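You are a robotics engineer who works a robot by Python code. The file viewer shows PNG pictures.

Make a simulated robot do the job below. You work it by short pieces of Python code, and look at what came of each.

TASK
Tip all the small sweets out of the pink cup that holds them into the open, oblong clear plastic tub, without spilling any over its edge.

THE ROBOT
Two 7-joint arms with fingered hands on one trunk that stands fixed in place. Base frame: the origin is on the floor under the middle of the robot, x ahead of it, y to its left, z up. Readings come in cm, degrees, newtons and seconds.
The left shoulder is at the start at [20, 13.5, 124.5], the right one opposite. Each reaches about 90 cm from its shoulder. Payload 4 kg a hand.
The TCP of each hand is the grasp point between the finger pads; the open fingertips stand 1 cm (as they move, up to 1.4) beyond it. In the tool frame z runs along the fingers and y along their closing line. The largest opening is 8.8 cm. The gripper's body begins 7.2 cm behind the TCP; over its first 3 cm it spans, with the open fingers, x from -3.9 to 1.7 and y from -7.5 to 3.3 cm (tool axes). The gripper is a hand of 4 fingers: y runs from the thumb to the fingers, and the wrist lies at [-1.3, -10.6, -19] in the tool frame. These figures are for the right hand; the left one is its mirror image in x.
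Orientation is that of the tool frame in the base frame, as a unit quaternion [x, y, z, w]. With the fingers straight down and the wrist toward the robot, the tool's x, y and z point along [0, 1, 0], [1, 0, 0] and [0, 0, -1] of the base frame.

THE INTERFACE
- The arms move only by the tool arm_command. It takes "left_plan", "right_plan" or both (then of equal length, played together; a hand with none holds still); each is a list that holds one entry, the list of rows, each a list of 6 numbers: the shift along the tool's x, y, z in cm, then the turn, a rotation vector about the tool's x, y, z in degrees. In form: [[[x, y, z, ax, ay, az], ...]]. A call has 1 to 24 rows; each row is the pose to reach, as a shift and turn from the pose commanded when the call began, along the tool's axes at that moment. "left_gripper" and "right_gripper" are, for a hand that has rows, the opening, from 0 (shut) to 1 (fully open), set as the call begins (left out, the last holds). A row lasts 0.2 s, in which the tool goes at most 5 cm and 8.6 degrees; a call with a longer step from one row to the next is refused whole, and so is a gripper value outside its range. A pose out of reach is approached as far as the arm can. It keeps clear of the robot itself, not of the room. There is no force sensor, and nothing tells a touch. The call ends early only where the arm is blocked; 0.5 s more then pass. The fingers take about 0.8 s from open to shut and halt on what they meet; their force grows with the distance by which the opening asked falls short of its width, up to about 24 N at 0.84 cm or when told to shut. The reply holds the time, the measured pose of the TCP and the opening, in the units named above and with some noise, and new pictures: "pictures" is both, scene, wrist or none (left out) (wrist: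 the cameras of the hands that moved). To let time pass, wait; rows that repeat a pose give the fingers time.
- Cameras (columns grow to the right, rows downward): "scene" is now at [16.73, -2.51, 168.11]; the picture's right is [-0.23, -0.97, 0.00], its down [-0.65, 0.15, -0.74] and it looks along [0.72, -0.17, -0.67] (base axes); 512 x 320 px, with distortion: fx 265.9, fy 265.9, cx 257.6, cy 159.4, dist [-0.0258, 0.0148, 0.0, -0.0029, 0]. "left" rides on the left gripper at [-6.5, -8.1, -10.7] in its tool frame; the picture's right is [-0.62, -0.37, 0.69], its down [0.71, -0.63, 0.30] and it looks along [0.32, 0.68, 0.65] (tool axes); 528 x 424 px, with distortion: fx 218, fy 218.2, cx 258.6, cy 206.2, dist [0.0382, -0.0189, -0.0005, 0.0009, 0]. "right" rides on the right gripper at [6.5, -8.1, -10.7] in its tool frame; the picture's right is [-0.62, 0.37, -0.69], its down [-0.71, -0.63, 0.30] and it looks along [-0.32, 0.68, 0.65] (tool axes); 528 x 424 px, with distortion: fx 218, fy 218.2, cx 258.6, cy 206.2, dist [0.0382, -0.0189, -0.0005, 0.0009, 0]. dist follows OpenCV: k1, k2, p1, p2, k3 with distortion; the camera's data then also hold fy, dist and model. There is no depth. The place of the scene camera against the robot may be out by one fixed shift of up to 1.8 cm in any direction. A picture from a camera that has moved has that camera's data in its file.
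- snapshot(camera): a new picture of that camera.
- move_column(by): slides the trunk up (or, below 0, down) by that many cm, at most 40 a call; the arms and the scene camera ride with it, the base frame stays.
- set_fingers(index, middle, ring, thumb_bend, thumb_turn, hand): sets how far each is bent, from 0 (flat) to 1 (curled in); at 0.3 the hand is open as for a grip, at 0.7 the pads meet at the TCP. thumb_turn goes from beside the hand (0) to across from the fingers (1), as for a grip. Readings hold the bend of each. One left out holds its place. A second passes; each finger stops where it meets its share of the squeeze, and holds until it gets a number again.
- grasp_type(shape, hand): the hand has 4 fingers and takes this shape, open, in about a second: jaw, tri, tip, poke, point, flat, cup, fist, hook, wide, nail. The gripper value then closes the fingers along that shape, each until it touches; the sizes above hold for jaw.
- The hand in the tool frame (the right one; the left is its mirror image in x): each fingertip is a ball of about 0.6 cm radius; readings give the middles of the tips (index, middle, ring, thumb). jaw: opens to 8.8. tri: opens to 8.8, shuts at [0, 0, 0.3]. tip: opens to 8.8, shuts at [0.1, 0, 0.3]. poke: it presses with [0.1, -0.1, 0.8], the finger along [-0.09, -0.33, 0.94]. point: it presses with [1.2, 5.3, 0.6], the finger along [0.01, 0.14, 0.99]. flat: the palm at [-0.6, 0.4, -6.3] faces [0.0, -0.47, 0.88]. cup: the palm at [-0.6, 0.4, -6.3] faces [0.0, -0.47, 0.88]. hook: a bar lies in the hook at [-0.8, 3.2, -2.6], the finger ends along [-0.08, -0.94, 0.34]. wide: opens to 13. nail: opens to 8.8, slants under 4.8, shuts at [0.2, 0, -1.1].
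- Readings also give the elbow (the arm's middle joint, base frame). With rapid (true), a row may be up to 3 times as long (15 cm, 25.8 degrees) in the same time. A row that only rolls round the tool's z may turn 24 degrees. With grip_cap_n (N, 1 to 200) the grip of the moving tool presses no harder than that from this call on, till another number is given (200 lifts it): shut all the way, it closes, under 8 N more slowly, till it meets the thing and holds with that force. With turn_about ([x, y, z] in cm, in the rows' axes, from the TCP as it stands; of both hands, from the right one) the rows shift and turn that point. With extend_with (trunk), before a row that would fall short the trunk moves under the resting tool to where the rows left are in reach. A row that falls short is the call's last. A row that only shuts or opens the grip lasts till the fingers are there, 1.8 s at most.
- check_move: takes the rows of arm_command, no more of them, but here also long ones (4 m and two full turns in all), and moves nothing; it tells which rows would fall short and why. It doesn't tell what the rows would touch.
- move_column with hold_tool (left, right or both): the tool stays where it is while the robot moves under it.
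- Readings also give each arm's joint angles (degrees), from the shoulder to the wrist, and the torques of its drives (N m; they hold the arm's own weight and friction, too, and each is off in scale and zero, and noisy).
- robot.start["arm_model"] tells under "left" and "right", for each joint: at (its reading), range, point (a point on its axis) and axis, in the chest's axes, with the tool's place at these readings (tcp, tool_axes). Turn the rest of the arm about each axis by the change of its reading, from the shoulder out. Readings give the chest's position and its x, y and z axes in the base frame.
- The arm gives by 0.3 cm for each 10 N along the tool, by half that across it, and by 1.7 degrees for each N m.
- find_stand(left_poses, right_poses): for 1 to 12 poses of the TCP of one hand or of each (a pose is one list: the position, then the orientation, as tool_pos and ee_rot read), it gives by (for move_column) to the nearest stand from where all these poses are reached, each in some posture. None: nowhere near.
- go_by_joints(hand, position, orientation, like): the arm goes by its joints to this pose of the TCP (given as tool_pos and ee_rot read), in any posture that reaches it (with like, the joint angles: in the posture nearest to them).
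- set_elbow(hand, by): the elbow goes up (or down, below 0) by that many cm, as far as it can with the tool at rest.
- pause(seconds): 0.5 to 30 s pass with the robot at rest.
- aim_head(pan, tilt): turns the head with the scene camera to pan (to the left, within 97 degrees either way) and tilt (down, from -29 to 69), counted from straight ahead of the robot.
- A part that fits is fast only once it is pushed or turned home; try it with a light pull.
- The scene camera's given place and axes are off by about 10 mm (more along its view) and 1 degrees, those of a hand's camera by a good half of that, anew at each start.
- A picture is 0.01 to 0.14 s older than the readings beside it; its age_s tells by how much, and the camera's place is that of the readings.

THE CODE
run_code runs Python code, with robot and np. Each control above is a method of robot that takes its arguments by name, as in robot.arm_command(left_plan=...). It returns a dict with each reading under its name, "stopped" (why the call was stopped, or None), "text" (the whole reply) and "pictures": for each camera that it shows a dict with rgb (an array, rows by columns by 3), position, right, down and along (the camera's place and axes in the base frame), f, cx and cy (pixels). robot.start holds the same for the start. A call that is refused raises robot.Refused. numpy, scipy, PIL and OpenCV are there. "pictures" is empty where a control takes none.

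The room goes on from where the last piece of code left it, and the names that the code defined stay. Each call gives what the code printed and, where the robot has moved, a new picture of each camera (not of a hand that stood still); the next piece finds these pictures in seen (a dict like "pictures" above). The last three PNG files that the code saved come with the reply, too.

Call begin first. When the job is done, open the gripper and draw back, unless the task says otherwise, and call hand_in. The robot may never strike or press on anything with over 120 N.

Request:
begin()

```text
The code runs in /workdir/runs/start0.
time: 0.0
left_tool_pos: [61.73, 16.21, 128.12]
left_ee_rot: [0.707, 0.707, 0.0, -0.001]
left_gripper_width: 8.76
left_shape: jaw
left_bend: [0.3, 0.3, 0.3, 0.3, 0.97]
left_fingertips: [[-0.53, 4.87, 0.2], [0.82, 5.03, 0.32], [2.34, 5.0, 0.03], [0.0, -5.04, 0.09]]
left_joint angles: [-0.1, -2.7, -7.1, 124.1, 10.5, 22.2, -15.6]
left_joint torques: [-0.26, -7.29, 0.18, -6.25, 0.02, -0.41, -0.07]
left_elbow: [22.18, 14.01, 160.75]
right_tool_pos: [52.14, -23.42, 122.96]
right_ee_rot: [0.707, 0.707, -0.001, -0.001]
right_gripper_width: 8.75
right_shape: jaw
right_bend: [0.3, 0.3, 0.3, 0.3, 0.97]
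right_fingertips: [[0.47, 4.91, 0.19], [-0.9, 5.06, 0.34], [-2.32, 4.94, 0.08], [-0.02, -5.01, 0.09]]
right_joint angles: [0.7, -10.2, -23.9, 141.1, 38.1, 17.9, -58.9]
right_joint torques: [-0.32, -3.01, 0.19, -5.13, 0.2, -0.41, -0.1]
right_elbow: [16.88, -14.78, 160.68]
trunk travel left (down, up): [-70.0, 7.0]
chest position: [20.23, 0.09, 124.36]
chest axes: [[1.0, 0.0, -0.0011], [0.0, 1.0, 0.0], [0.0011, 0.0, 1.0]]
head pan, tilt: [-13.4, 41.8]
at 0 s; pictures: scene, right, left
```

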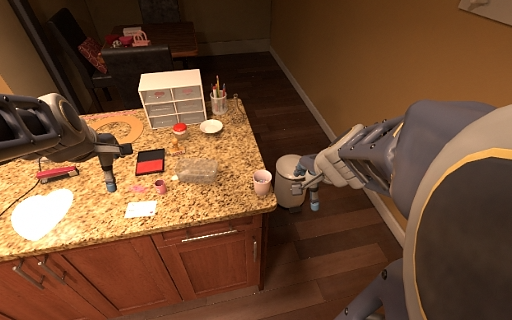

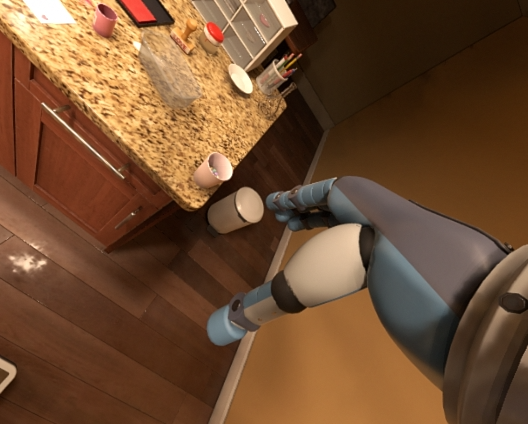

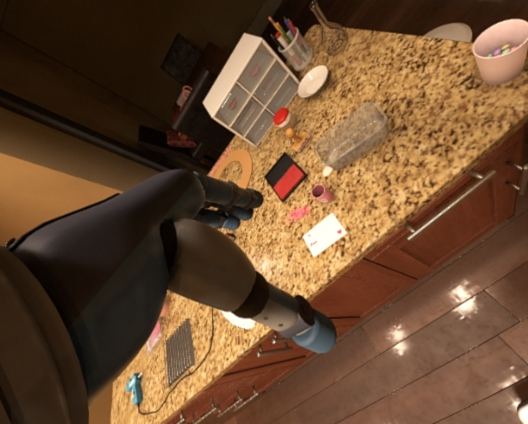

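```python
import cv2, json
from PIL import Image
from scipy.spatial.transform import Rotation as R
S=robot.start
print(S.keys())
for k,v in S['pictures'].items():
    print(k,{a:b for a,b in v.items() if a!='rgb'})
print(S['arm_model'])
def zoom(pic,box,s,name):
    x0,y0,x1,y1=box
    im=cv2.resize(pic['rgb'][y0:y1,x0:x1],None,fx=s,fy=s,interpolation=cv2.INTER_CUBIC)
    Image.fromarray(im).save(name)
zoom(S['pictures']['scene'],(120,60,320,240),5,'a.png')
zoom(S['pictures']['right'],(80,0,300,230),4,'b.png')
zoom(S['pictures']['left'],(280,0,528,220),4,'c.png')
```

```text
dict_keys(['stopped', 'text', 'time', 'left_tool_pos', 'left_ee_rot', 'left_gripper_width', 'left_shape', 'left_bend', 'left_fingertips', 'left_joint angles', 'left_joint torques', 'left_elbow', 'right_tool_pos', 'right_ee_rot', 'right_gripper_width', 'right_shape', 'right_bend', 'right_fingertips', 'right_joint angles', 'right_joint torques', 'right_elbow', 'trunk travel left (down, up)', 'chest position', 'chest axes', 'head pan, tilt', 'pictures', 'arm_model'])
scene {'position': array([ 16.73,  -2.51, 168.11]), 'right': array([-2.311e-01, -9.729e-01,  2.000e-04]), 'down': array([-0.6496,  0.1541, -0.7445]), 'along': array([ 0.7243, -0.1722, -0.6676]), 'f': 265.9, 'cx': 257.6, 'cy': 159.4, 'fy': 265.9, 'dist': array([-0.0258,  0.0148,  0.    , -0.0029,  0.    ]), 'model': 'radial', 'age_s': 0.072}
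right {'position': array([ 44.06, -16.79, 133.8 ]), 'right': array([ 0.369 , -0.62  ,  0.6924]), 'down': array([-0.6302, -0.7145, -0.3039]), 'along': array([ 0.6832, -0.3242, -0.6543]), 'f': 218.0, 'cx': 258.6, 'cy': 206.2, 'fy': 218.2, 'dist': array([ 0.0382, -0.0189, -0.0005,  0.0009,  0.    ]), 'model': 'radial', 'age_s': 0.095}
left {'position': array([ 53.51,   9.67, 138.79]), 'right': array([-0.3704, -0.6187, -0.6929]), 'down': array([-0.6294,  0.7157, -0.3026]), 'along': array([ 0.6832,  0.324 , -0.6545]), 'f': 218.0, 'cx': 258.6, 'cy': 206.2, 'fy': 218.2, 'dist': array([ 0.0382, -0.0189, -0.0005,  0.0009,  0.    ]), 'model': 'radial', 'age_s': 0.086}
{'left': {'at': [-0.07, -2.72, -7.09, 124.08, 10.51, 22.18, -15.56], 'range': [[-124.0, 124.0], [-84.0, 118.0], [-147.0, 147.0], [2.0, 147.0], [-164.0, 164.0], [-115.0, 115.0], [-172.0, 172.0]], 'point': [[-0.12, 13.51, -14.95], [-0.14, 13.51, 0.05], [-0.66, 13.51, 10.85], [1.78, 13.96, 36.22], [12.37, 15.25, 34.07], [30.8, 17.45, 22.77], [35.02, 17.45, 17.19]], 'axis': [[-0.0011, 0.0, 1.0], [0.0013, 1.0, 0.0], [0.0486, -0.0001, -0.9988], [-0.122, 0.9925, -0.006], [-0.8483, -0.1011, 0.5198], [-0.2139, 0.9634, -0.1618], [-0.6027, 0.0002, 0.798]], 'slides': [False, False, False, False, False, False, False], 'tcp': [41.41, 16.18, 3.81], 'tool_axes': [[0.0001, 1.0, -0.0001], [1.0, -0.0001, 0.0011], [0.0011, -0.0001, -1.0]]}, 'right': {'at': [0.72, -10.17, -23.92, 141.09, 38.08, 17.9, -58.91], 'range': [[-124.0, 124.0], [-84.0, 118.0], [-147.0, 147.0], [2.0, 147.0], [-164.0, 164.0], [-115.0, 115.0], [-172.0, 172.0]], 'point': [[-0.12, -13.49, -14.95], [-0.14, -13.49, 0.05], [-2.06, -13.47, 10.69], [-3.23, -14.95, 36.12], [6.09, -18.84, 32.09], [21.31, -24.57, 17.66], [25.53, -24.57, 12.08]], 'axis': [[0.0011, 0.0, -1.0],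 [0.0125, 0.9999, 0.0], [-0.1777, 0.0023, 0.9841], [0.4105, 0.909, 0.072], [0.7, -0.2635, -0.6637], [0.6835, 0.5164, 0.5159], [0.6026, -0.0004, -0.798]], 'slides': [False, False, False, False, False, False, False], 'tcp': [31.92, -23.32, -1.31], 'tool_axes': [[0.0003, 1.0, -0.0002], [1.0, -0.0003, 0.001], [0.001, -0.0002, -1.0]]}}
at 0 s; pictures: a.png, b.png, c.png
```

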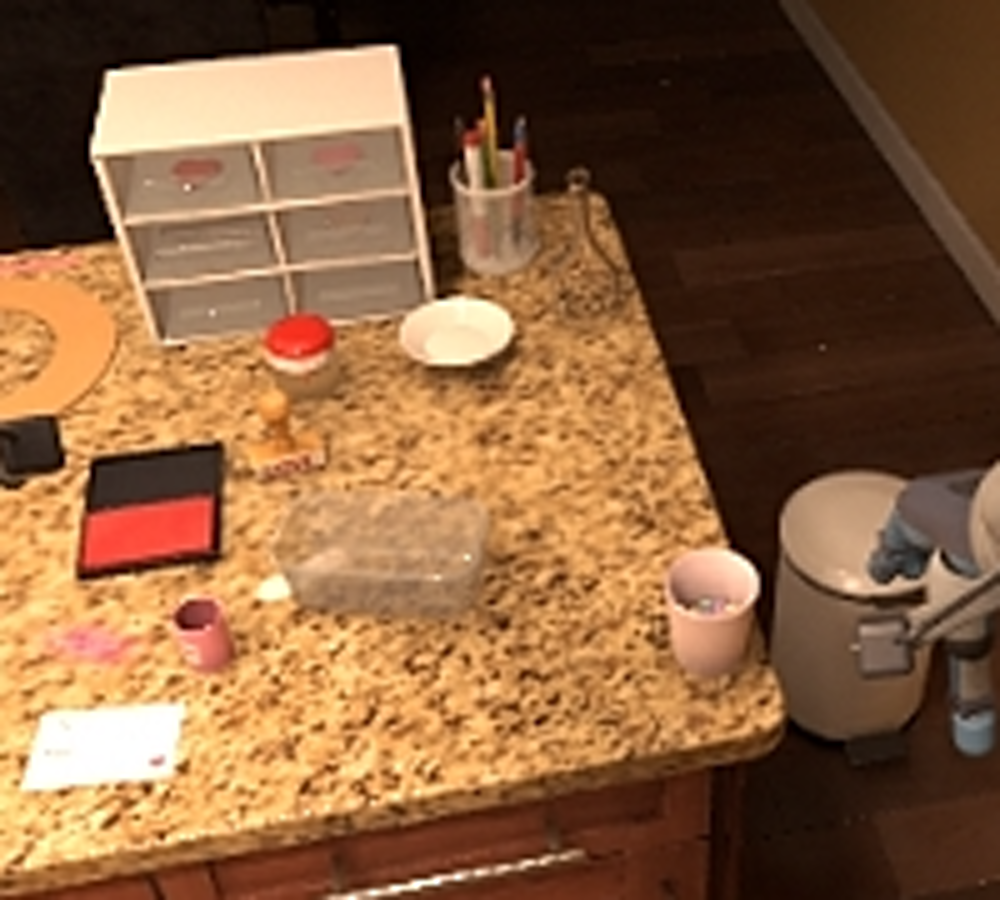

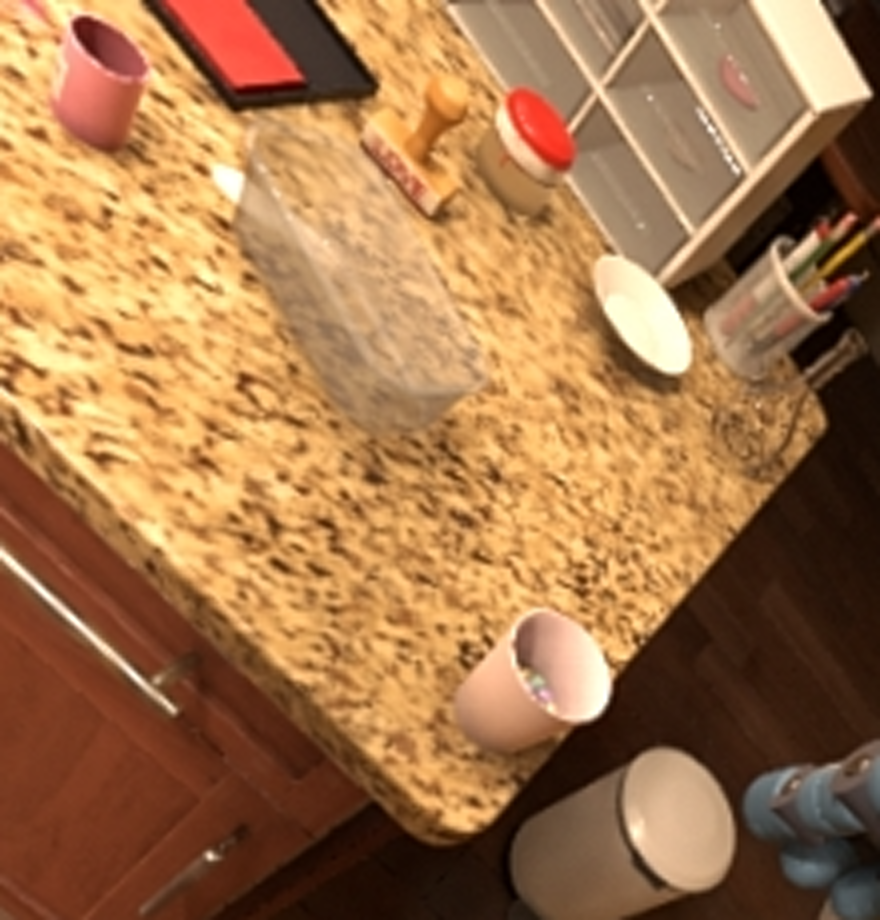

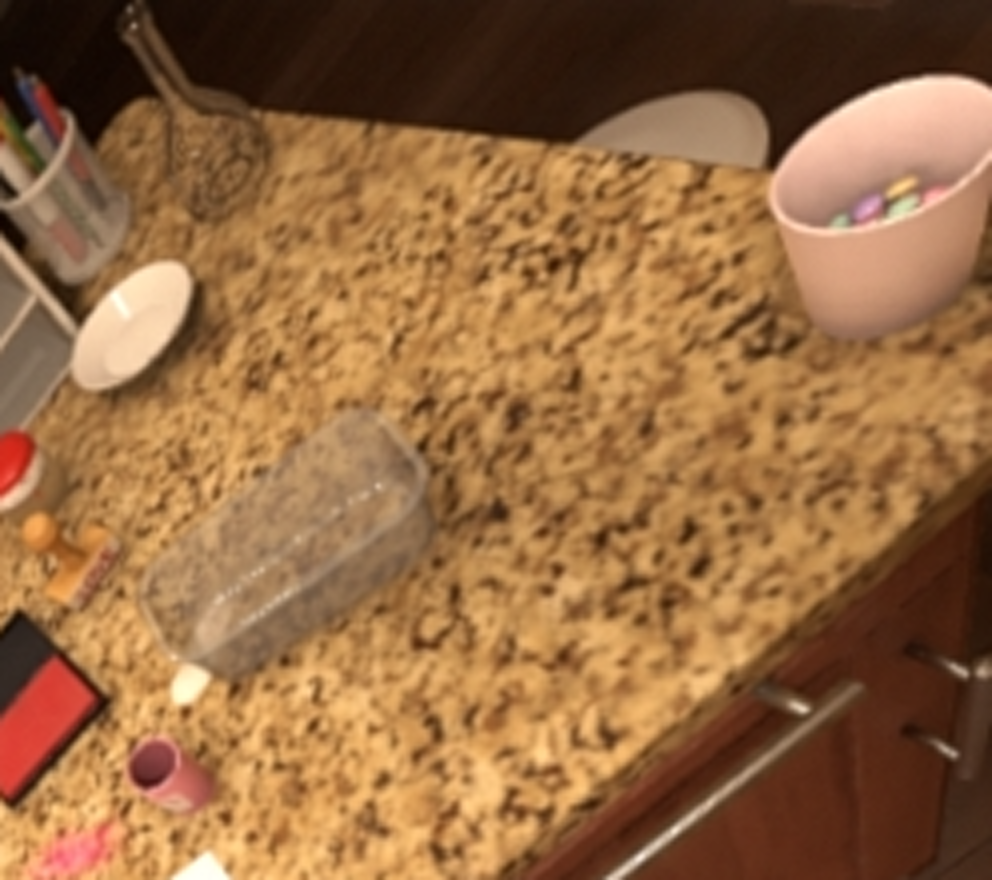

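```python
def ray(pic,u,v):
    K=np.array([[pic['f'],0,pic['cx']],[0,pic['fy'],pic['cy']],[0,0,1]])
    x,y=cv2.undistortPoints(np.array([[[u,v]]],float),K,np.array(pic['dist']))[0,0]
    d=pic['right']*x+pic['down']*y+pic['along']
    return np.array(pic['position']),d/np.linalg.norm(d)
def proj(pic,P):
    P=np.atleast_2d(np.array(P,float))-pic['position']
    c=np.stack([P@pic['right'],P@pic['down'],P@pic['along']],1)
    K=np.array([[pic['f'],0,pic['cx']],[0,pic['fy'],pic['cy']],[0,0,1]])
    return cv2.projectPoints(c,np.zeros(3),np.zeros(3),K,np.array(pic['dist']))[0][:,0]
def tri(obs):
    A=np.zeros((3,3));b=np.zeros(3);rs=[]
    for pic,u,v in obs:
        o,d=ray(pic,u,v);M=np.eye(3)-np.outer(d,d);A+=M;b+=M@o;rs.append((o,M))
    P=np.linalg.solve(A,b)
    return P.round(2),[round(float(np.linalg.norm(M@(P-o))),2) for o,M in rs]
def onz(pic,u,v,z):
    o,d=ray(pic,u,v);return (o+d*(z-o[2])/d[2]).round(2)
P0=S['pictures']
def A(x,y):return (P0['scene'],120+(x+.5)/5-.5,60+(y+.5)/5-.5)
def B(x,y):return (P0['right'],80+(x+.5)/4-.5,(y+.5)/4-.5)
def C(x,y):return (P0['left'],280+(x+.5)/4-.5,(y+.5)/4-.5)
print('cup rim',tri([A(712,582),B(561,667),C(890,155)]))
print('small rim',tri([A(197,614),B(108,47),C(153,763)]))
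print('dish',tri([A(457,330),B(643,315),C(132,326)]))
print('stamp knob',tri([A(275,406),B(448,97),C(40,532)]))
print('red',tri([A(299,336),B(540,128)]))
print('ink corner',tri([A(221,556),B(232,104),C(106,704)]))
print('ink corner2',tri([A(222,444),B(376,90),C(20,613)]))
print('white',tri([A(272,589),B(227,180),C(188,684)]))
```

```text
cup rim (array([ 78.69, -19.84, 100.69]), [1.78, 1.13, 0.92])
small rim (array([87.4 , 15.68, 96.69]), [2.28, 0.96, 1.41])
dish (array([121.22,  -5.99,  94.26]), [2.76, 0.98, 1.81])
stamp knob (array([109.  ,  10.08,  97.89]), [2.37, 0.68, 1.71])
red (array([130.33,  10.55,  91.78]), [1.21, 1.21])
ink corner (array([97.64, 15.53, 92.35]), [2.35, 0.87, 1.57])
ink corner2 (array([112.61,  15.83,  91.62]), [2.63, 0.8, 1.85])
white (array([92.26, 11.1 , 93.18]), [2.37, 1.14, 1.27])
at 0 s; pictures: none, as the robot has not moved
```

```python
from scipy.spatial.transform import Slerp
last=dict(S)
cmd={h:(np.array(S[h+'_tool_pos'],float),R.from_quat(S[h+'_ee_rot'])) for h in('left','right')}
def upd(r):
    for k,v in r.items():
        if k!='pictures': last[k]=v
    if r.get('stopped'): print('STOPPED',r['stopped'])
    return r
def meas(h): return np.array(last[h+'_tool_pos'],float),R.from_quat(last[h+'_ee_rot'])
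def resync(h): cmd[h]=meas(h)
def rows_from(h,poses):
    p0,r0=cmd[h]
    return [list(map(float,np.r_[r0.inv().apply(np.array(p)-p0),(r0.inv()*r).as_rotvec(degrees=True)])) for p,r in poses]
def path(p0,r0,p1,r1,v=3.0,w=6.0,nmin=1):
    p1=np.array(p1,float)
    n=max(nmin,int(np.ceil(np.linalg.norm(p1-p0)/v)),int(np.ceil(np.degrees((r0.inv()*r1).magnitude())/w)))
    rv=(r0.inv()*r1).as_rotvec()
    return [(p0+(p1-p0)*t,r0*R.from_rotvec(rv*t)) for t in np.arange(1,n+1)/n]
def play(h,poses,**kw):
    r=None
    for i in range(0,len(poses),24):
        ch=poses[i:i+24]
        r=upd(robot.arm_command(**{h+'_plan':[rows_from(h,ch)]},**kw))
        cmd[h]=ch[-1]
        p,q=meas(h)
        e=np.linalg.norm(p-cmd[h][0]);ea=np.degrees((q.inv()*cmd[h][1]).magnitude())
        if r.get('stopped') or e>1.0 or ea>3:
            print('deviation',h,round(e,2),round(ea,2),r['text'][:600]); raise RuntimeError('dev')
    return r
def move(h,p=None,r=None,v=3.0,w=6.0,nmin=1,**kw):
    p0,r0=cmd[h]
    return play(h,path(p0,r0,p0 if p is None else p,r0 if r is None else r,v,w,nmin),**kw)
def check(h,poses):
    return robot.check_move(**{h+'_plan':[rows_from(h,poses)]})['text']
CAM={'left':(np.array([-6.5,-8.1,-10.7]),np.array([0.32,0.68,0.65])),'right':(np.array([6.5,-8.1,-10.7]),np.array([-0.32,0.68,0.65]))}
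Rdown=R.from_matrix(np.array([[0,1,0],[1,0,0],[0,0,-1]],float).T)
def look(h,campos,target,ref=None,roll=0):
    ref=Rdown if ref is None else ref
    c,a=CAM[h];a0=ref.apply(a/np.linalg.norm(a))
    d=np.array(target,float)-campos;d/=np.linalg.norm(d)
    ax=np.cross(a0,d);s=np.linalg.norm(ax)
    r=R.from_rotvec(d*np.radians(roll))*R.from_rotvec(ax/s*np.arctan2(s,a0@d))*ref
    return np.array(campos)-r.apply(c),r
shots=[]
def shot(cam):
    r=robot.snapshot(camera=cam);upd(r);p=r['pictures'][cam];p=dict(p);p['cam']=cam;shots.append(p);return p
for k in('scene','left','right'):
    p=dict(P0[k]);p['cam']=k;shots.append(p)
for h,cp,t in[('left',[72,8,135],[95,0,91]),('left',[80,12,130],[95,0,91]),('right',[58,-22,128],[88,-8,91]),('right',[68,-18,130],[86,-8,91])]:
    p,r=look(h,np.array(cp,float),t);print(h,p.round(1),r.as_matrix().T.round(2).tolist());print(check(h,[(p,r)]))
```

```text
left [ 76.9   7.5 120.9] [[0.19, 0.88, -0.43], [0.92, -0.32, -0.25], [-0.35, -0.34, -0.87]]
every row is in reach
left fingertips at the last pose, as now bent (base frame): [[81.0, 5.3, 119.9], [81.4, 6.5, 119.2], [81.7, 7.9, 118.8], [72.1, 9.0, 122.2]]
left [ 83.2   9.8 115.6] [[0.19, 0.82, -0.54], [0.86, -0.41, -0.31], [-0.47, -0.4, -0.79]]
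every row is in reach
left fingertips at the last pose, as now bent (base frame): [[87.1, 7.2, 114.4], [87.4, 8.3, 113.5], [87.8, 9.6, 113.0], [78.7, 11.7, 117.2]]
right [ 65.5 -19.7 115.3] [[-0.36, 0.82, 0.45], [0.91, 0.41, -0.02], [-0.21, 0.4, -0.89]]
every row is in reach
right fingertips at the last pose, as now bent (base frame): [[69.7, -17.1, 115.5], [70.3, -18.1, 114.7], [70.8, -19.4, 114.4], [60.9, -21.6, 115.5]]
right [ 72.2 -16.5 115.8] [[-0.2, 0.85, 0.49], [0.89, 0.37, -0.27], [-0.41, 0.38, -0.83]]
every row is in reach
right fingertips at the last pose, as now bent (base frame): [[76.3, -14.1, 114.7], [76.6, -15.2, 113.9], [77.0, -16.5, 113.5], [67.6, -18.2, 117.2]]
at 0 s; pictures: scene
```

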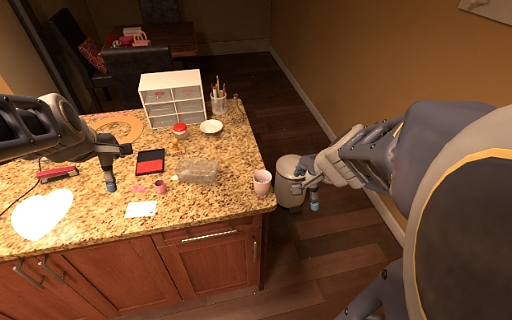

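```python
for cp,t in[([72,8,135],[95,0,91]),([80,12,130],[95,0,91])]:
    p,r=look('left',np.array(cp,float),t);move('left',p,r);robot.pause(seconds=0.5);s=shot('left')
    print(last['left_tool_pos'],last['left_joint angles'],last['left_elbow'])
Image.fromarray(shots[-2]['rgb']).save('a.png')
zoom(shots[-1],(0,0,528,424),2,'b.png')
```

```text
[76.73, 7.5, 120.9] [5.6, 36.0, 0.4, 82.6, 37.8, 53.1, -33.8] [44.17, 15.63, 151.64]
[83.09, 9.9, 115.88] [9.1, 57.1, 1.5, 53.0, 36.8, 70.1, -30.1] [51.77, 18.47, 140.93]
at 5 s; pictures: scene, left, a.png, b.png
```

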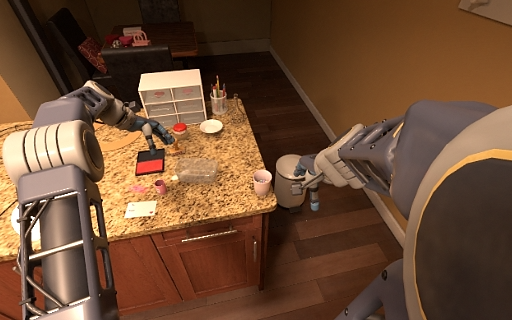

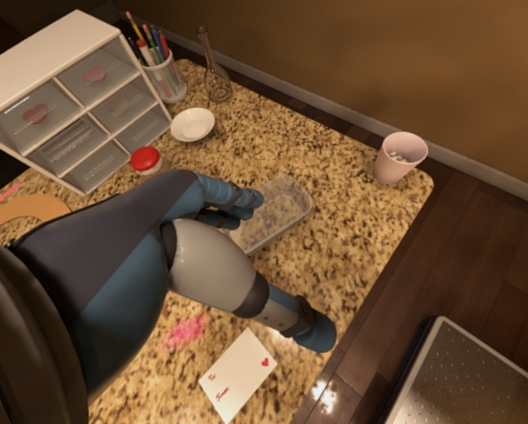

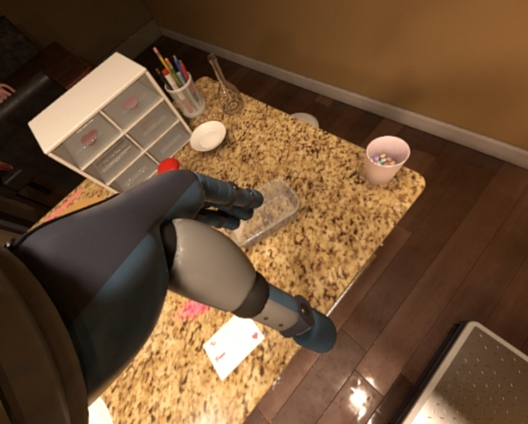

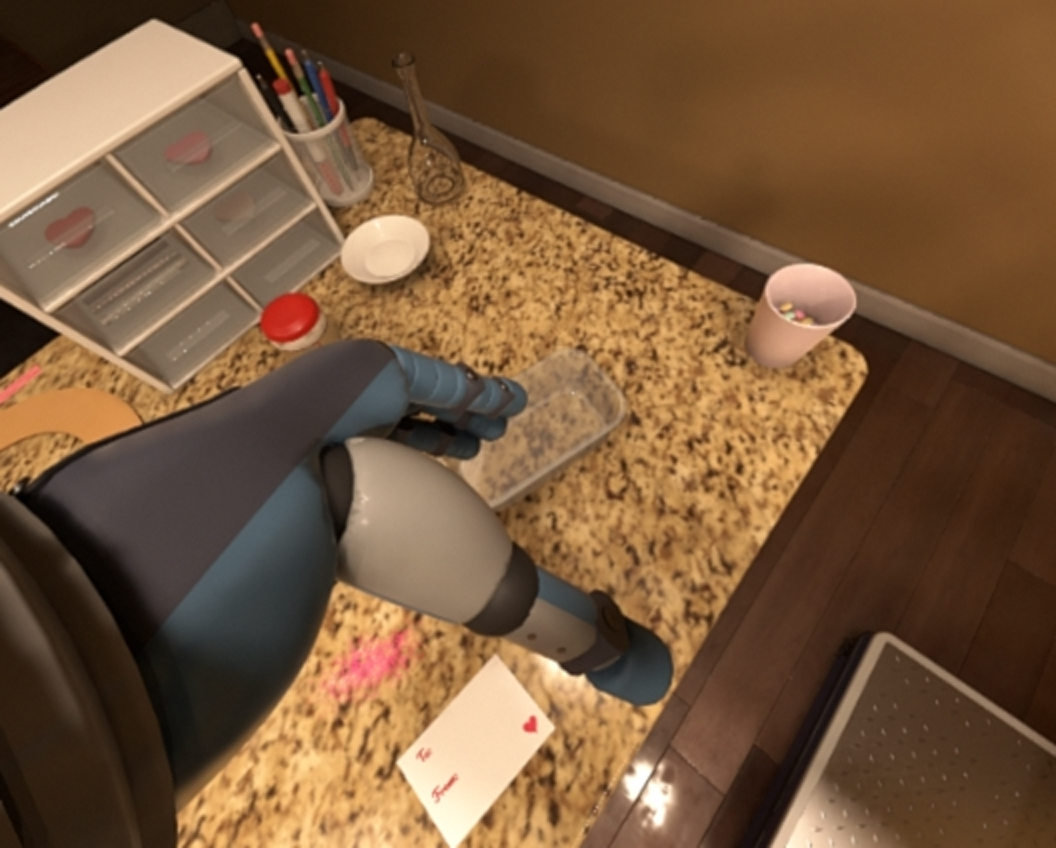

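```python
CAX={'left':np.array([[-0.62,-0.37,0.69],[0.71,-0.63,0.30],[0.32,0.68,0.65]]),'right':np.array([[-0.62,0.37,-0.69],[-0.71,-0.63,0.30],[-0.32,0.68,0.65]])}
def look(h,campos,target,ref=None,roll=0,px=(258.6,206.2)):
    ref=Rdown if ref is None else ref
    campos=np.array(campos,float)
    c,_=CAM[h];a=np.array([(px[0]-258.6)/218,(px[1]-206.2)/218,1])@CAX[h];a0=ref.apply(a/np.linalg.norm(a))
    d=np.array(target,float)-campos;d/=np.linalg.norm(d)
    ax=np.cross(a0,d);s=np.linalg.norm(ax)
    r=R.from_rotvec(d*np.radians(roll))*R.from_rotvec(ax/s*np.arctan2(s,a0@d))*ref
    return np.array(campos)-r.apply(c),r
cands=[('left',[82,6,126],[93,0,93],0,(340,170)),('left',[78,-2,128],[88,-8,93],20,(340,170)),('left',[70,20,125],[90,0,93],-15,(340,170)),
('right',[58,-22,128],[88,-8,91],0,(190,170)),('right',[70,-18,126],[86,-8,91],-15,(190,170)),('right',[72,-32,124],[84,-12,93],15,(190,170))]
for h,cp,t,ro,px in cands:
    p,r=look(h,cp,t,roll=ro,px=px);print(h,p.round(1),r.as_matrix().T.round(2).tolist());print(check(h,[(p,r)]))
```

```text
left [ 86.7  10.5 112.6] [[0.08, 0.99, -0.13], [0.94, -0.11, -0.31], [-0.32, -0.09, -0.94]]
every row is in reach
left fingertips at the last pose, as now bent (base frame): [[91.1, 9.4, 111.1], [91.3, 10.8, 110.8], [91.5, 12.2, 110.9], [81.8, 11.0, 114.2]]
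left [ 84.4   2.1 115.2] [[0.39, 0.92, -0.02], [0.87, -0.38, -0.32], [-0.3, 0.11, -0.95]]
every row is in reach
left fingertips at the last pose, as now bent (base frame): [[88.2, -0.2, 113.6], [88.8, 1.0, 113.4], [89.5, 2.3, 113.7], [79.8, 4.0, 116.8]]
left [ 76.5  19.7 111.6] [[0.03, 0.87, -0.49], [0.99, -0.1, -0.12], [-0.16, -0.48, -0.86]]
every row is in reach
left fingertips at the last pose, as now bent (base frame): [[81.1, 18.6, 111.2], [81.3, 19.8, 110.4], [81.4, 21.1, 110.0], [71.4, 20.1, 112.2]]
right [ 66.9 -24.4 116.3] [[-0.18, 0.96, 0.22], [0.98, 0.18, 0.02], [-0.02, 0.22, -0.97]]
every row is in reach
right fingertips at the last pose, as now bent (base frame): [[71.5, -22.9, 116.5], [71.9, -24.2, 116.1], [72.1, -25.6, 116.0], [61.9, -25.2, 116.2]]
right [ 77.3 -20.7 113.3] [[-0.37, 0.92, 0.1], [0.9, 0.38, -0.2], [-0.22, 0.02, -0.97]]
every row is in reach
right fingertips at the last pose, as now bent (base frame): [[81.5, -18.3, 112.4], [82.0, -19.5, 112.1], [82.6, -20.8, 112.3], [72.7, -22.5, 114.4]]
right [ 75.8 -30.4 109.7] [[-0.02, 0.84, 0.54], [0.93, 0.21, -0.29], [-0.36, 0.5, -0.79]]
every row is in reach
right fingertips at the last pose, as now bent (base frame): [[80.3, -28.7, 108.6], [80.3, -29.8, 107.7], [80.5, -31.2, 107.2], [71.1, -31.3, 111.3]]
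at 5 s; pictures: scene
```

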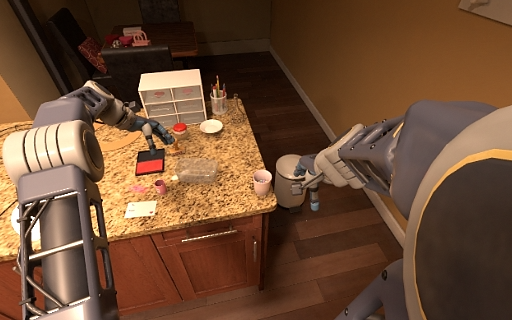

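```python
n0=len(shots)
for i,(h,cp,t,ro,px) in enumerate(cands):
    p,r=look(h,cp,t,roll=ro,px=px);move(h,p,r);robot.pause(seconds=0.5);s=shot(h)
    print(last[h+'_tool_pos'],last[h+'_joint angles'],last[h+'_elbow'])
    if i==2:
        move('left',[66,24,122]); 
def sheet(ss,name,cols=2):
    ims=[s['rgb'] for s in ss]
    while len(ims)%cols: ims.append(ims[0]*0)
    Image.fromarray(np.vstack([np.hstack(ims[i:i+cols]) for i in range(0,len(ims),cols)])).save(name)
sheet(shots[n0:],'a.png',3)
```

```text
[86.62, 10.49, 112.94] [-4.5, 55.0, -12.4, 57.3, 24.4, 51.8, -16.8] [51.46, 11.56, 142.2]
[84.14, 1.91, 115.33] [-13.1, 51.2, -10.7, 59.5, 17.5, 53.1, -23.8] [49.5, 7.32, 144.13]
[76.42, 19.6, 111.71] [26.8, 41.9, 10.3, 94.0, 52.7, 36.9, -55.4] [44.2, 24.95, 149.22]
[66.84, -24.4, 116.46] [2.2, 25.4, -29.5, 116.3, 77.7, 44.0, -94.2] [38.16, -15.86, 155.82]
[77.11, -20.62, 113.56] [-6.2, 42.9, -31.0, 86.9, 56.1, 50.2, -70.9] [47.04, -12.6, 148.82]
[75.87, -30.38, 109.92] [15.4, 58.0, -27.1, 68.4, 62.6, 75.1, -56.1] [50.9, -23.68, 140.71]
at 19 s; pictures: scene, right, left, a.png
```

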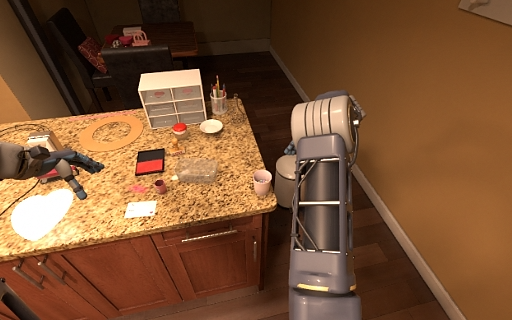

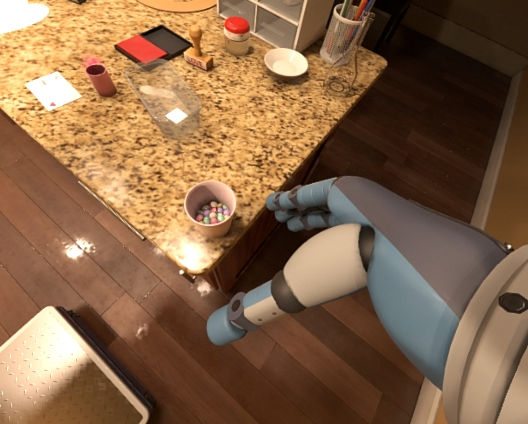

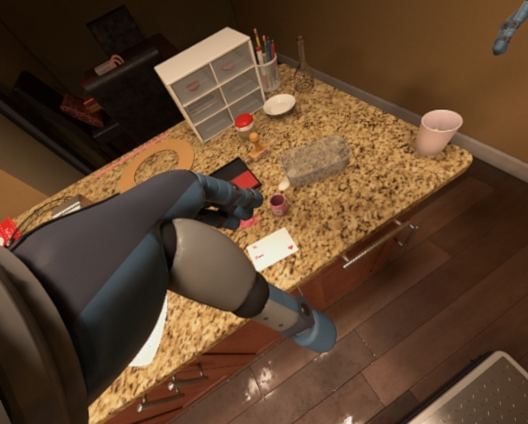

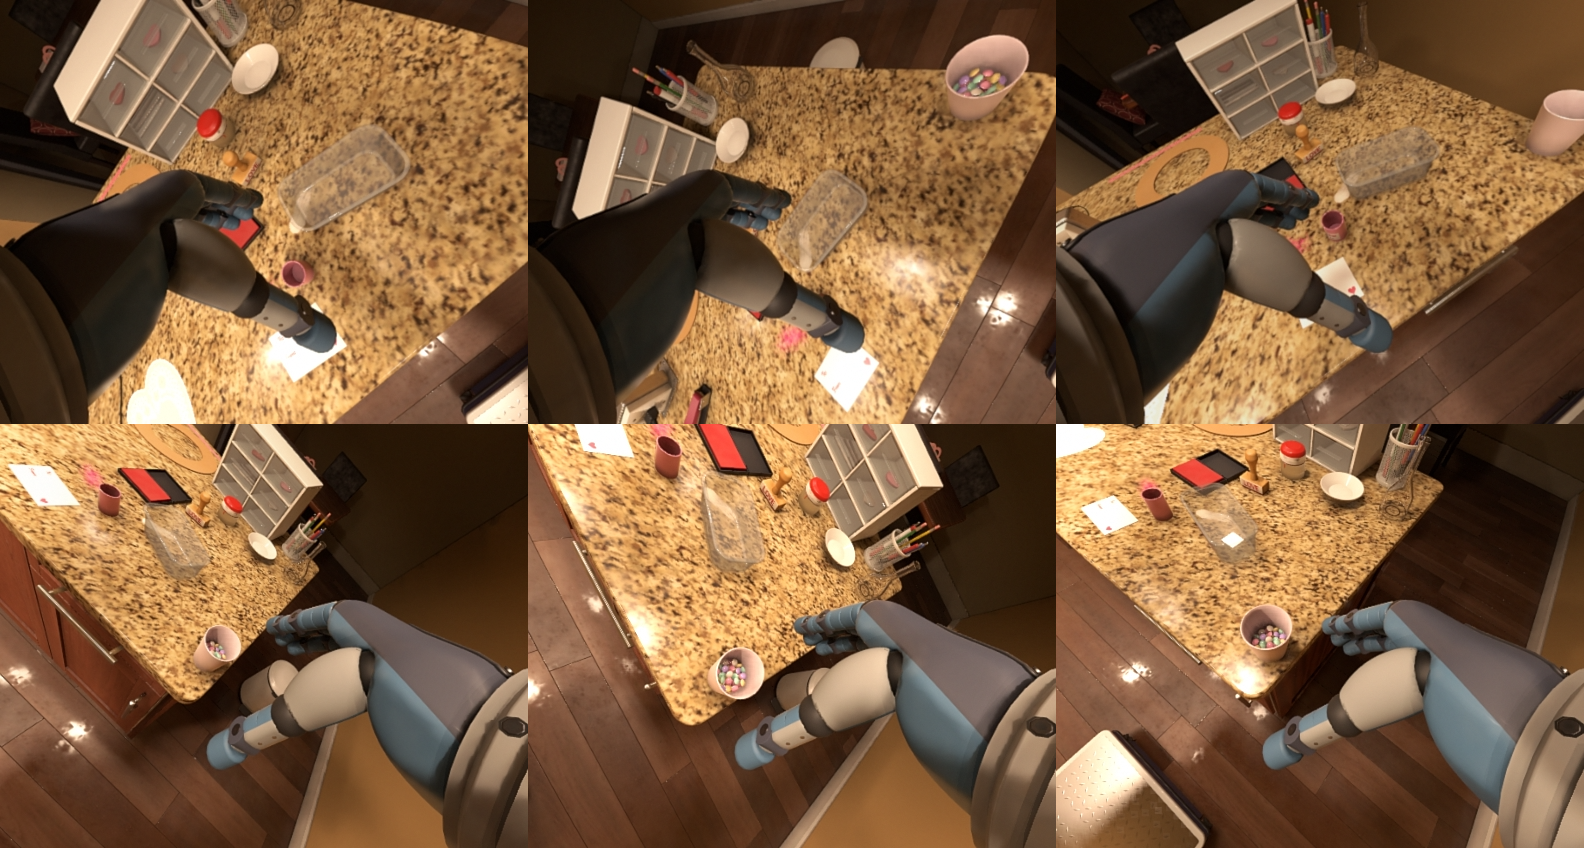

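```python
from scipy.optimize import least_squares
def ortho(pic,z,box=(62,130,-32,45),s=6):
    xs=np.arange(box[1],box[0],-1/s);ys=np.arange(box[3],box[2],-1/s)
    X,Y=np.meshgrid(xs,ys,indexing='ij');P=np.stack([X.ravel(),Y.ravel(),np.full(X.size,z)],1)
    Q=P-pic['position'];c=np.stack([Q@pic['right'],Q@pic['down'],Q@pic['along']],1)
    x=c[:,0]/c[:,2];y=c[:,1]/c[:,2];r2=x*x+y*y;k1,k2,p1,p2,k3=pic['dist']
    f=1+k1*r2+k2*r2*r2
    u=(x*f+2*p1*x*y+p2*(r2+2*x*x))*pic['f']+pic['cx'];v=(y*f+p1*(r2+2*y*y)+2*p2*x*y)*pic['fy']+pic['cy']
    bad=(c[:,2]<1)|(r2>2.8);u[bad]=-9;v[bad]=-9
    u=u.reshape(X.shape).astype(np.float32);v=v.reshape(X.shape).astype(np.float32)
    return cv2.remap(pic['rgb'],u,v,cv2.INTER_CUBIC),u,v
sift=cv2.SIFT_create()
def feats(pic,z=91):
    im,u,v=ortho(pic,z);g=cv2.cvtColor(im,cv2.COLOR_RGB2GRAY)
    kp,d=sift.detectAndCompute(g,None)
    xy=np.array([k.pt for k in kp],np.float32)
    uu=cv2.remap(u,xy[:,:1].copy(),xy[:,1:].copy(),cv2.INTER_LINEAR)[:,0];vv=cv2.remap(v,xy[:,:1].copy(),xy[:,1:].copy(),cv2.INTER_LINEAR)[:,0]
    return xy,np.c_[uu,vv],d
def match(F1,F2):
    m=cv2.BFMatcher().knnMatch(F1[2],F2[2],k=2)
    g=[(a.queryIdx,a.trainIdx) for a,b in m if a.distance<0.8*b.distance and np.linalg.norm(F1[0][a.queryIdx]-F2[0][a.trainIdx])<45]
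    if len(g)<12: return None
    g=np.array(g);H,inl=cv2.findHomography(F1[0][g[:,0]],F2[0][g[:,1]],cv2.RANSAC,1.5)
    g=g[inl[:,0]>0]
    if len(g)<12: return None
    return F1[1][g[:,0]],F2[1][g[:,1]]
F=[feats(s) for s in shots];M={}
for i in range(len(shots)):
    for j in range(i+1,len(shots)):
        m=match(F[i],F[j])
        if m is not None: M[i,j]=m
print([s['cam'] for s in shots]);print({k:len(v[0]) for k,v in M.items()})
zoom(shots[5],(250,100,430,260),6,'a.png')
zoom(shots[9],(140,30,280,170),6,'b.png')
zoom(shots[10],(100,40,230,160),7,'c.png')
```

```text
['scene', 'left', 'right', 'left', 'left', 'left', 'left', 'left', 'right', 'right', 'right']
{(0, 1): 606, (0, 2): 546, (0, 3): 362, (0, 4): 267, (0, 5): 258, (0, 6): 280, (0, 7): 382, (0, 8): 458, (0, 9): 275, (0, 10): 410, (1, 2): 733, (1, 3): 799, (1, 4): 708, (1, 5): 724, (1, 6): 750, (1, 7): 917, (1, 8): 907, (1, 9): 586, (1, 10): 858, (2, 3): 564, (2, 4): 503, (2, 5): 473, (2, 6): 469, (2, 7): 625, (2, 8): 813, (2, 9): 545, (2, 10): 581, (3, 4): 942, (3, 5): 773, (3, 6): 834, (3, 7): 758, (3, 8): 752, (3, 9): 556, (3, 10): 697, (4, 5): 824, (4, 6): 805, (4, 7): 770, (4, 8): 734, (4, 9): 613, (4, 10): 725, (5, 6): 1011, (5, 7): 851, (5, 8): 701, (5, 9): 903, (5, 10): 1103, (6, 7): 719, (6, 8): 851, (6, 9): 698, (6, 10): 962, (7, 8): 810, (7, 9): 755, (7, 10): 800, (8, 9): 880, (8, 10): 1131, (9, 10): 1038}
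at 19 s; pictures: a.png, b.png, c.png
```

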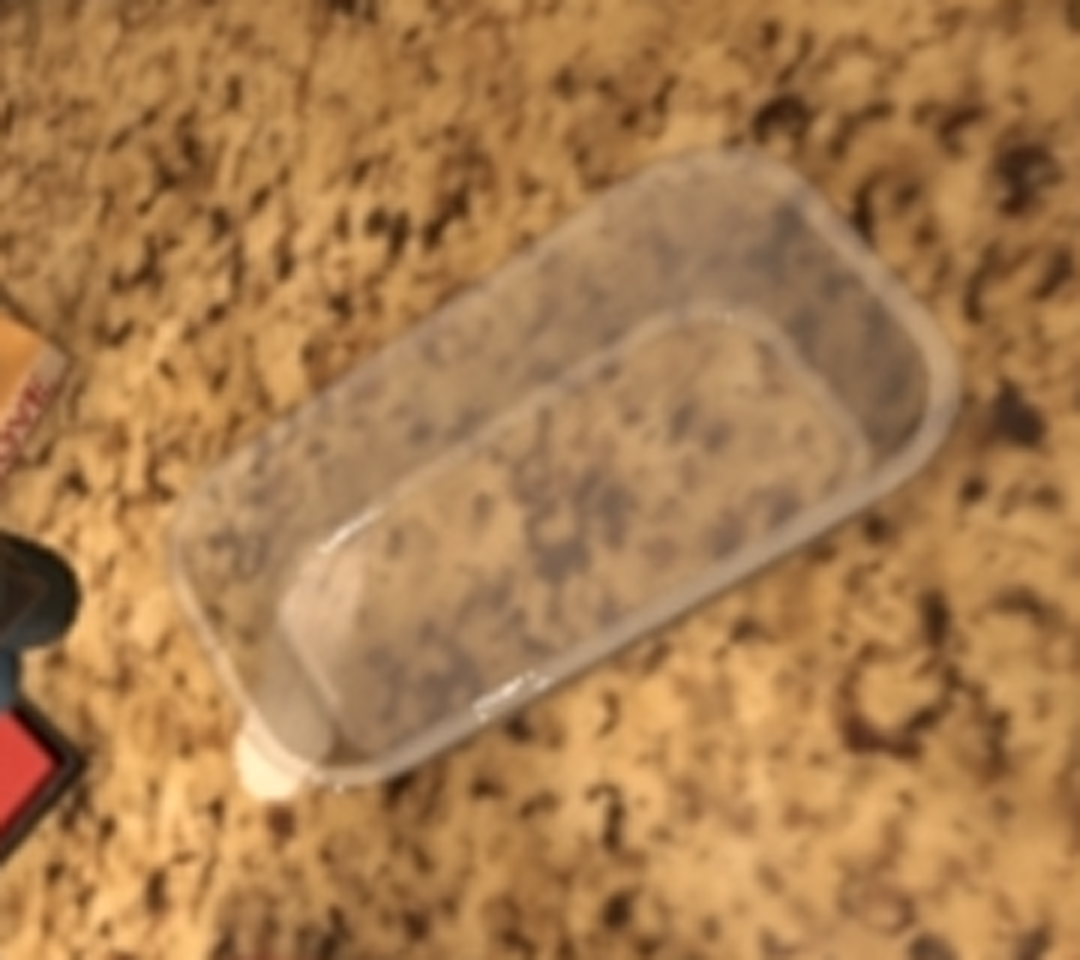

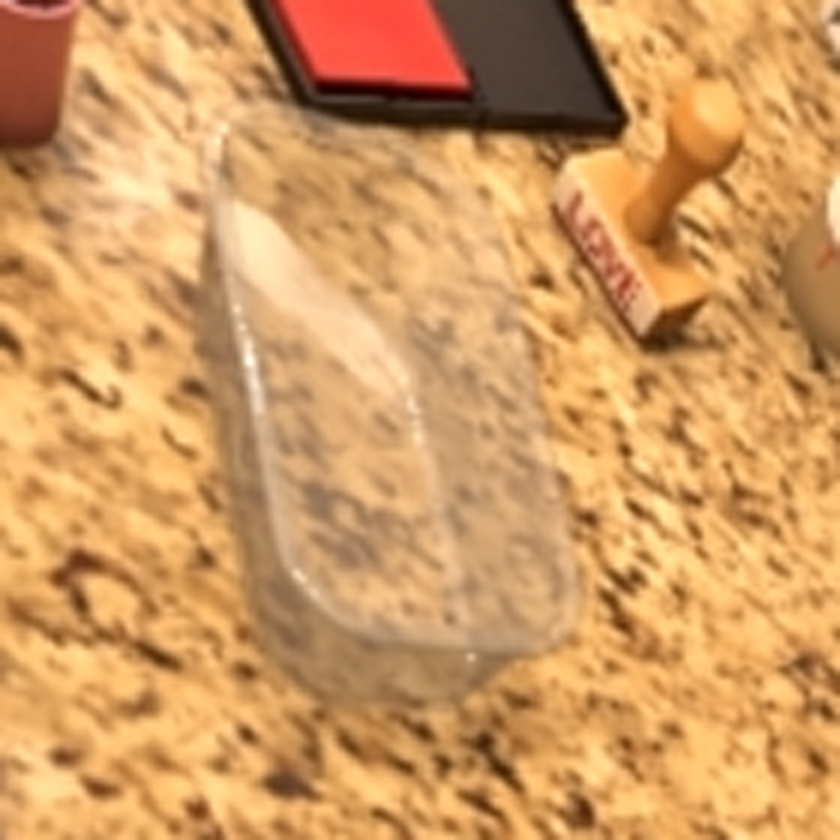

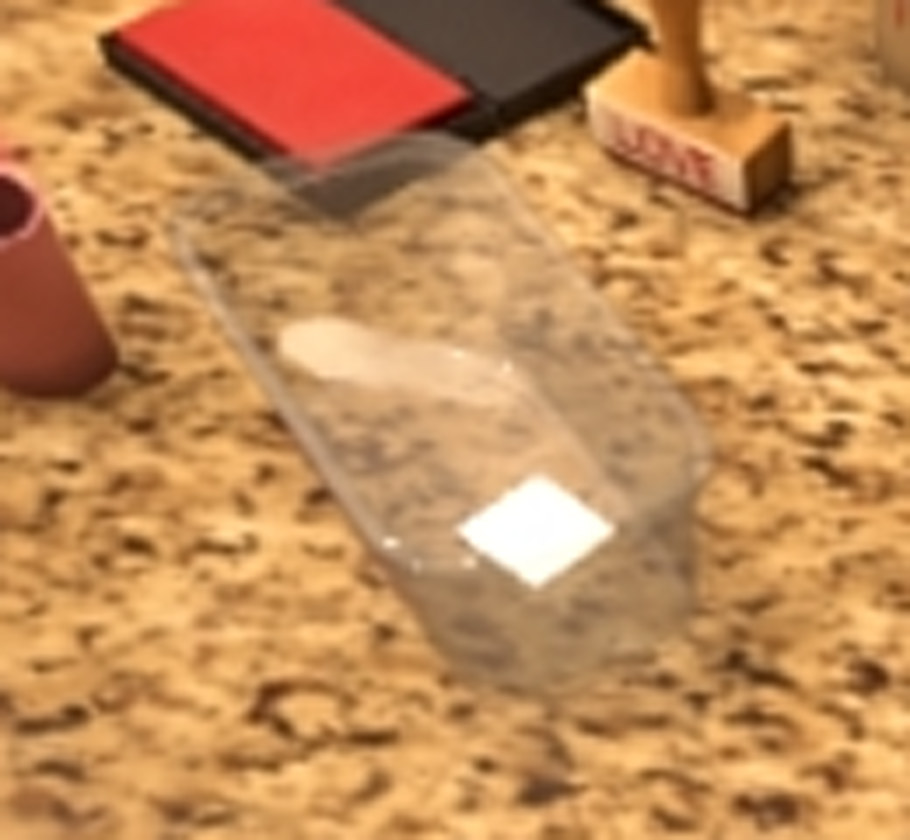

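```python
def norm_pts(pic,uv):
    K=np.array([[pic['f'],0,pic['cx']],[0,pic['fy'],pic['cy']],[0,0,1]])
    xy=cv2.undistortPoints(np.array(uv,float).reshape(-1,1,2),K,np.array(pic['dist']))[:,0]
    return np.c_[xy,np.ones(len(xy))]
def camR(pic):
    m=np.stack([pic['right'],pic['down'],pic['along']],1);u,_,vt=np.linalg.svd(m);return u@vt
names=['scene','left','right']
def corr(pic,mount,per=None):
    Rm=camR(pic);o=pic['position']+Rm@mount[:3];Rm=Rm@R.from_rotvec(np.radians(mount[3:])).as_matrix()
    if per is not None:
        o=o+per[:3];Rm=R.from_rotvec(np.radians(per[3:])).as_matrix()@Rm
    q=dict(pic);q['position']=o;q['right'],q['down'],q['along']=Rm.T;return q
def BA(shots,M,nmax=60):
    rng=np.random.default_rng(0);D={}
    for (i,j),(a,b) in M.items():
        k=rng.permutation(len(a))[:nmax];D[i,j]=(norm_pts(shots[i],a[k]),norm_pts(shots[j],b[k]))
    n=len(shots)
    def un(x):
        mo=x[1:19].reshape(3,6);per=x[19:].reshape(n,6)
        return x[0],mo,per,[corr(s,mo[names.index(s['cam'])],per[i]) for i,s in enumerate(shots)]
    def res(x):
        z,mo,per,cs=un(x);out=[]
        Rs=[np.stack([c['right'],c['down'],c['along']],1) for c in cs]
        for (i,j),(a,b) in D.items():
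            da=a@Rs[i].T;db=b@Rs[j].T
            pa=cs[i]['position']+da*((z-cs[i]['position'][2])/da[:,2])[:,None]
            pb=cs[j]['position']+db*((z-cs[j]['position'][2])/db[:,2])[:,None]
            e=(pa-pb)[:,:2].ravel()/0.15
            out.append(np.sign(e)*np.sqrt(2*(np.sqrt(1+e*e)-1)))
        out.append((mo/np.array([[1.3]*3+[1]*3,[.6]*3+[.6]*3,[.6]*3+[.6]*3])).ravel())
        out.append((per/np.array([.1]*3+[.15]*3)).ravel())
        return np.concatenate(out)
    x0=np.zeros(19+6*n);x0[0]=91
    s=least_squares(res,x0,max_nfev=40)
    z,mo,per,cs=un(s.x)
    cov=np.linalg.inv(s.jac.T@s.jac)
    print('z',z,np.sqrt(cov[0,0]),'rms',np.sqrt(np.mean(s.fun**2))*.15);print(mo.round(2));print(per.round(2))
    return z,mo,cs
ZT,MO,CS=BA(shots,M)
ims=[ortho(CS[i],ZT,box=(62,118,-32,24),s=9)[0] for i in (4,5,6,8,9,10)]
Image.fromarray(np.vstack([np.hstack(ims[:3]),np.hstack(ims[3:])])).save('a.png')
```

```text
z 91.05434652046388 0.13117099139294952 rms 0.04402091743110329
[[ 1.1  -0.36  0.68 -1.31  0.14 -0.68]
 [-0.4  -0.07  0.34  0.16 -0.58  0.04]
 [-0.37 -0.19 -0.58 -0.12  0.39 -0.03]]
[[ 0.   -0.01 -0.   -0.01  0.03  0.01]
 [ 0.07 -0.08 -0.01 -0.08  0.03  0.05]
 [ 0.09  0.08  0.02 -0.03  0.   -0.03]
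 [ 0.    0.04 -0.03  0.06 -0.04 -0.  ]
 [ 0.    0.05 -0.05  0.04  0.03  0.01]
 [-0.05  0.09  0.11  0.01  0.02 -0.05]
 [ 0.06  0.03 -0.02 -0.05  0.   -0.03]
 [-0.02 -0.15  0.03  0.03 -0.07  0.02]
 [-0.05 -0.1   0.07 -0.   -0.01 -0.01]
 [-0.04  0.11 -0.01 -0.03 -0.02  0.01]
 [-0.07 -0.06 -0.11  0.04  0.    0.  ]]
at 19 s; pictures: a.png
```

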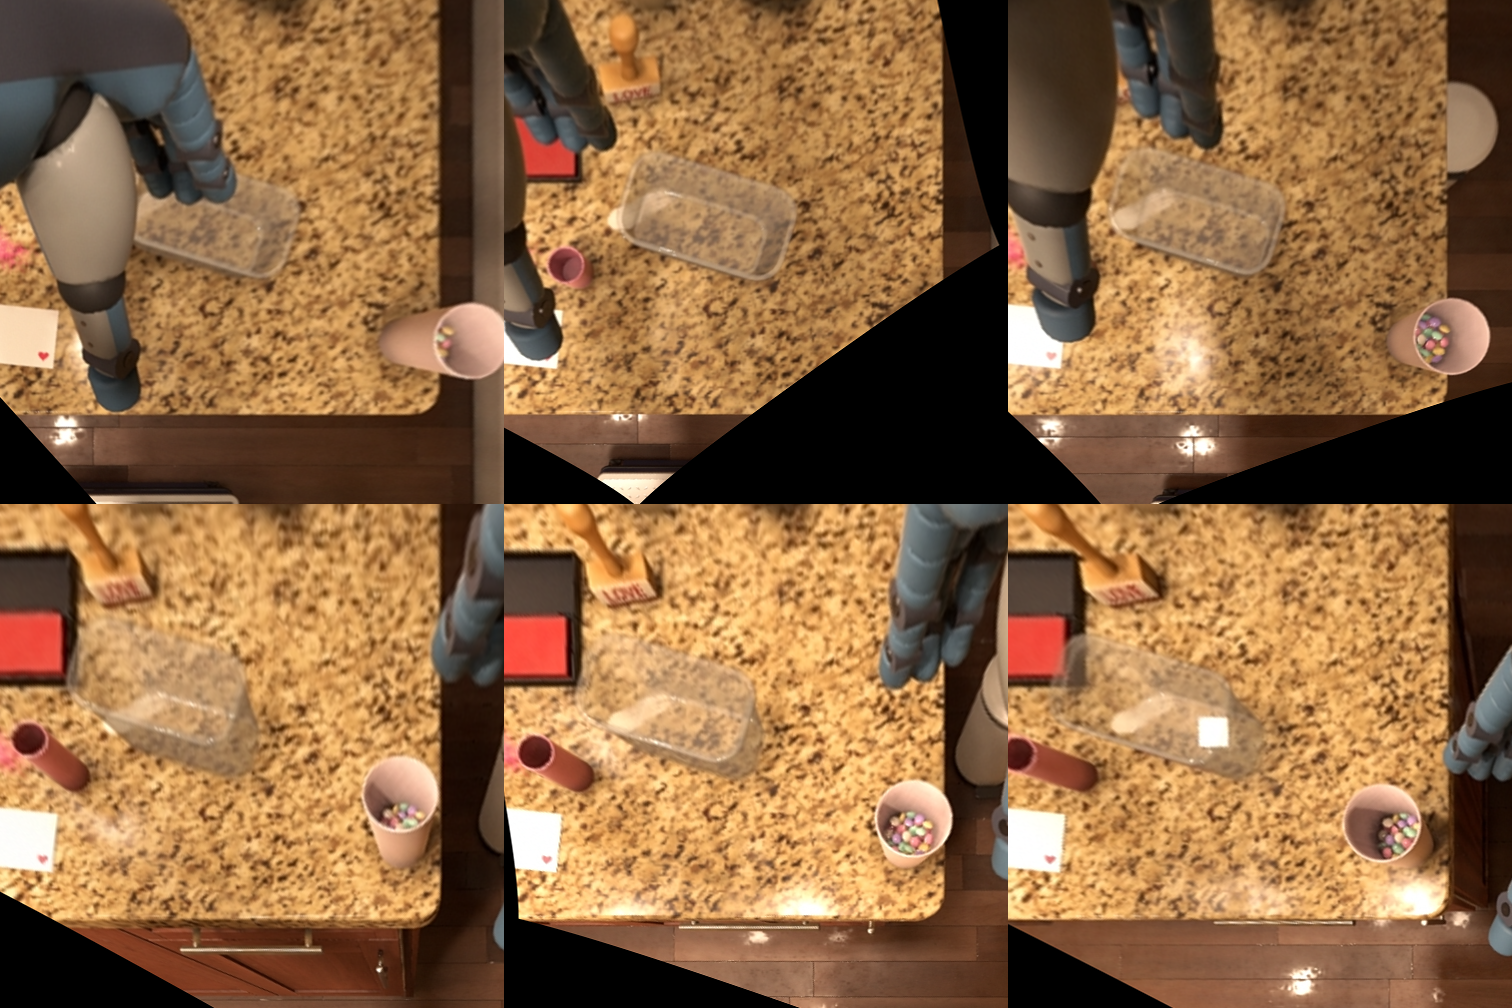

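```python
def O(i,c,r):
    P=np.array([118-r/9,24-c/9,ZT]);u,v=proj(CS[i],P)[0];return (CS[i],u,v)
cup,e=tri([O(6,443.5,336),O(8,401,288),O(9,409.5,314),O(10,373.5,318),O(4,470,341)]);print(cup,e)
for i,d in((6,76),(8,74),(9,75),(10,77),(4,76)):
    print(d/9*(CS[i]['position'][2]-cup[2])/(CS[i]['position'][2]-ZT))
def circ(c,r,n=60):
    t=np.linspace(0,2*np.pi,n);return np.c_[c[0]+r*np.cos(t),c[1]+r*np.sin(t),np.full(n,c[2])]
def overlay(pic,curves,center,half=40,s=6):
    u,v=proj(pic,center)[0];x0=int(u-half);y0=int(v-half)
    Mx=np.array([[s,0,-x0*s],[0,s,-y0*s]],float)
    im=cv2.warpAffine(pic['rgb'],Mx,(2*half*s,2*half*s),flags=cv2.INTER_CUBIC)
    for cu in curves:
        for p in (proj(pic,cu)-[x0,y0])*s: cv2.circle(im,(int(round(p[0])),int(round(p[1]))),1,(0,255,255),-1)
    return im
def grid(ims,name,cols=3):
    while len(ims)%cols: ims.append(ims[0]*0)
    Image.fromarray(np.vstack([np.hstack(ims[i:i+cols]) for i in range(0,len(ims),cols)])).save(name)
grid([overlay(CS[i],[circ(cup,3.2,40),circ([cup[0],cup[1],ZT],2.5,40)],cup-[0,0,4],half=45,s=5) for i in(2,4,6,7,8,10)],'a.png')
ims=[ortho(CS[i],97,box=(82,106,-12,18),s=16)[0] for i in (4,5,6,8,9,10)]
grid(ims,'b.png')
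```

```text
[ 80.2  -20.64  98.5 ] [0.03, 0.13, 0.02, 0.04, 0.13]
6.746422567584705
6.589536928158951
6.591629908983591
6.66977343001498
6.8308102818046175
at 19 s; pictures: a.png, b.png
```

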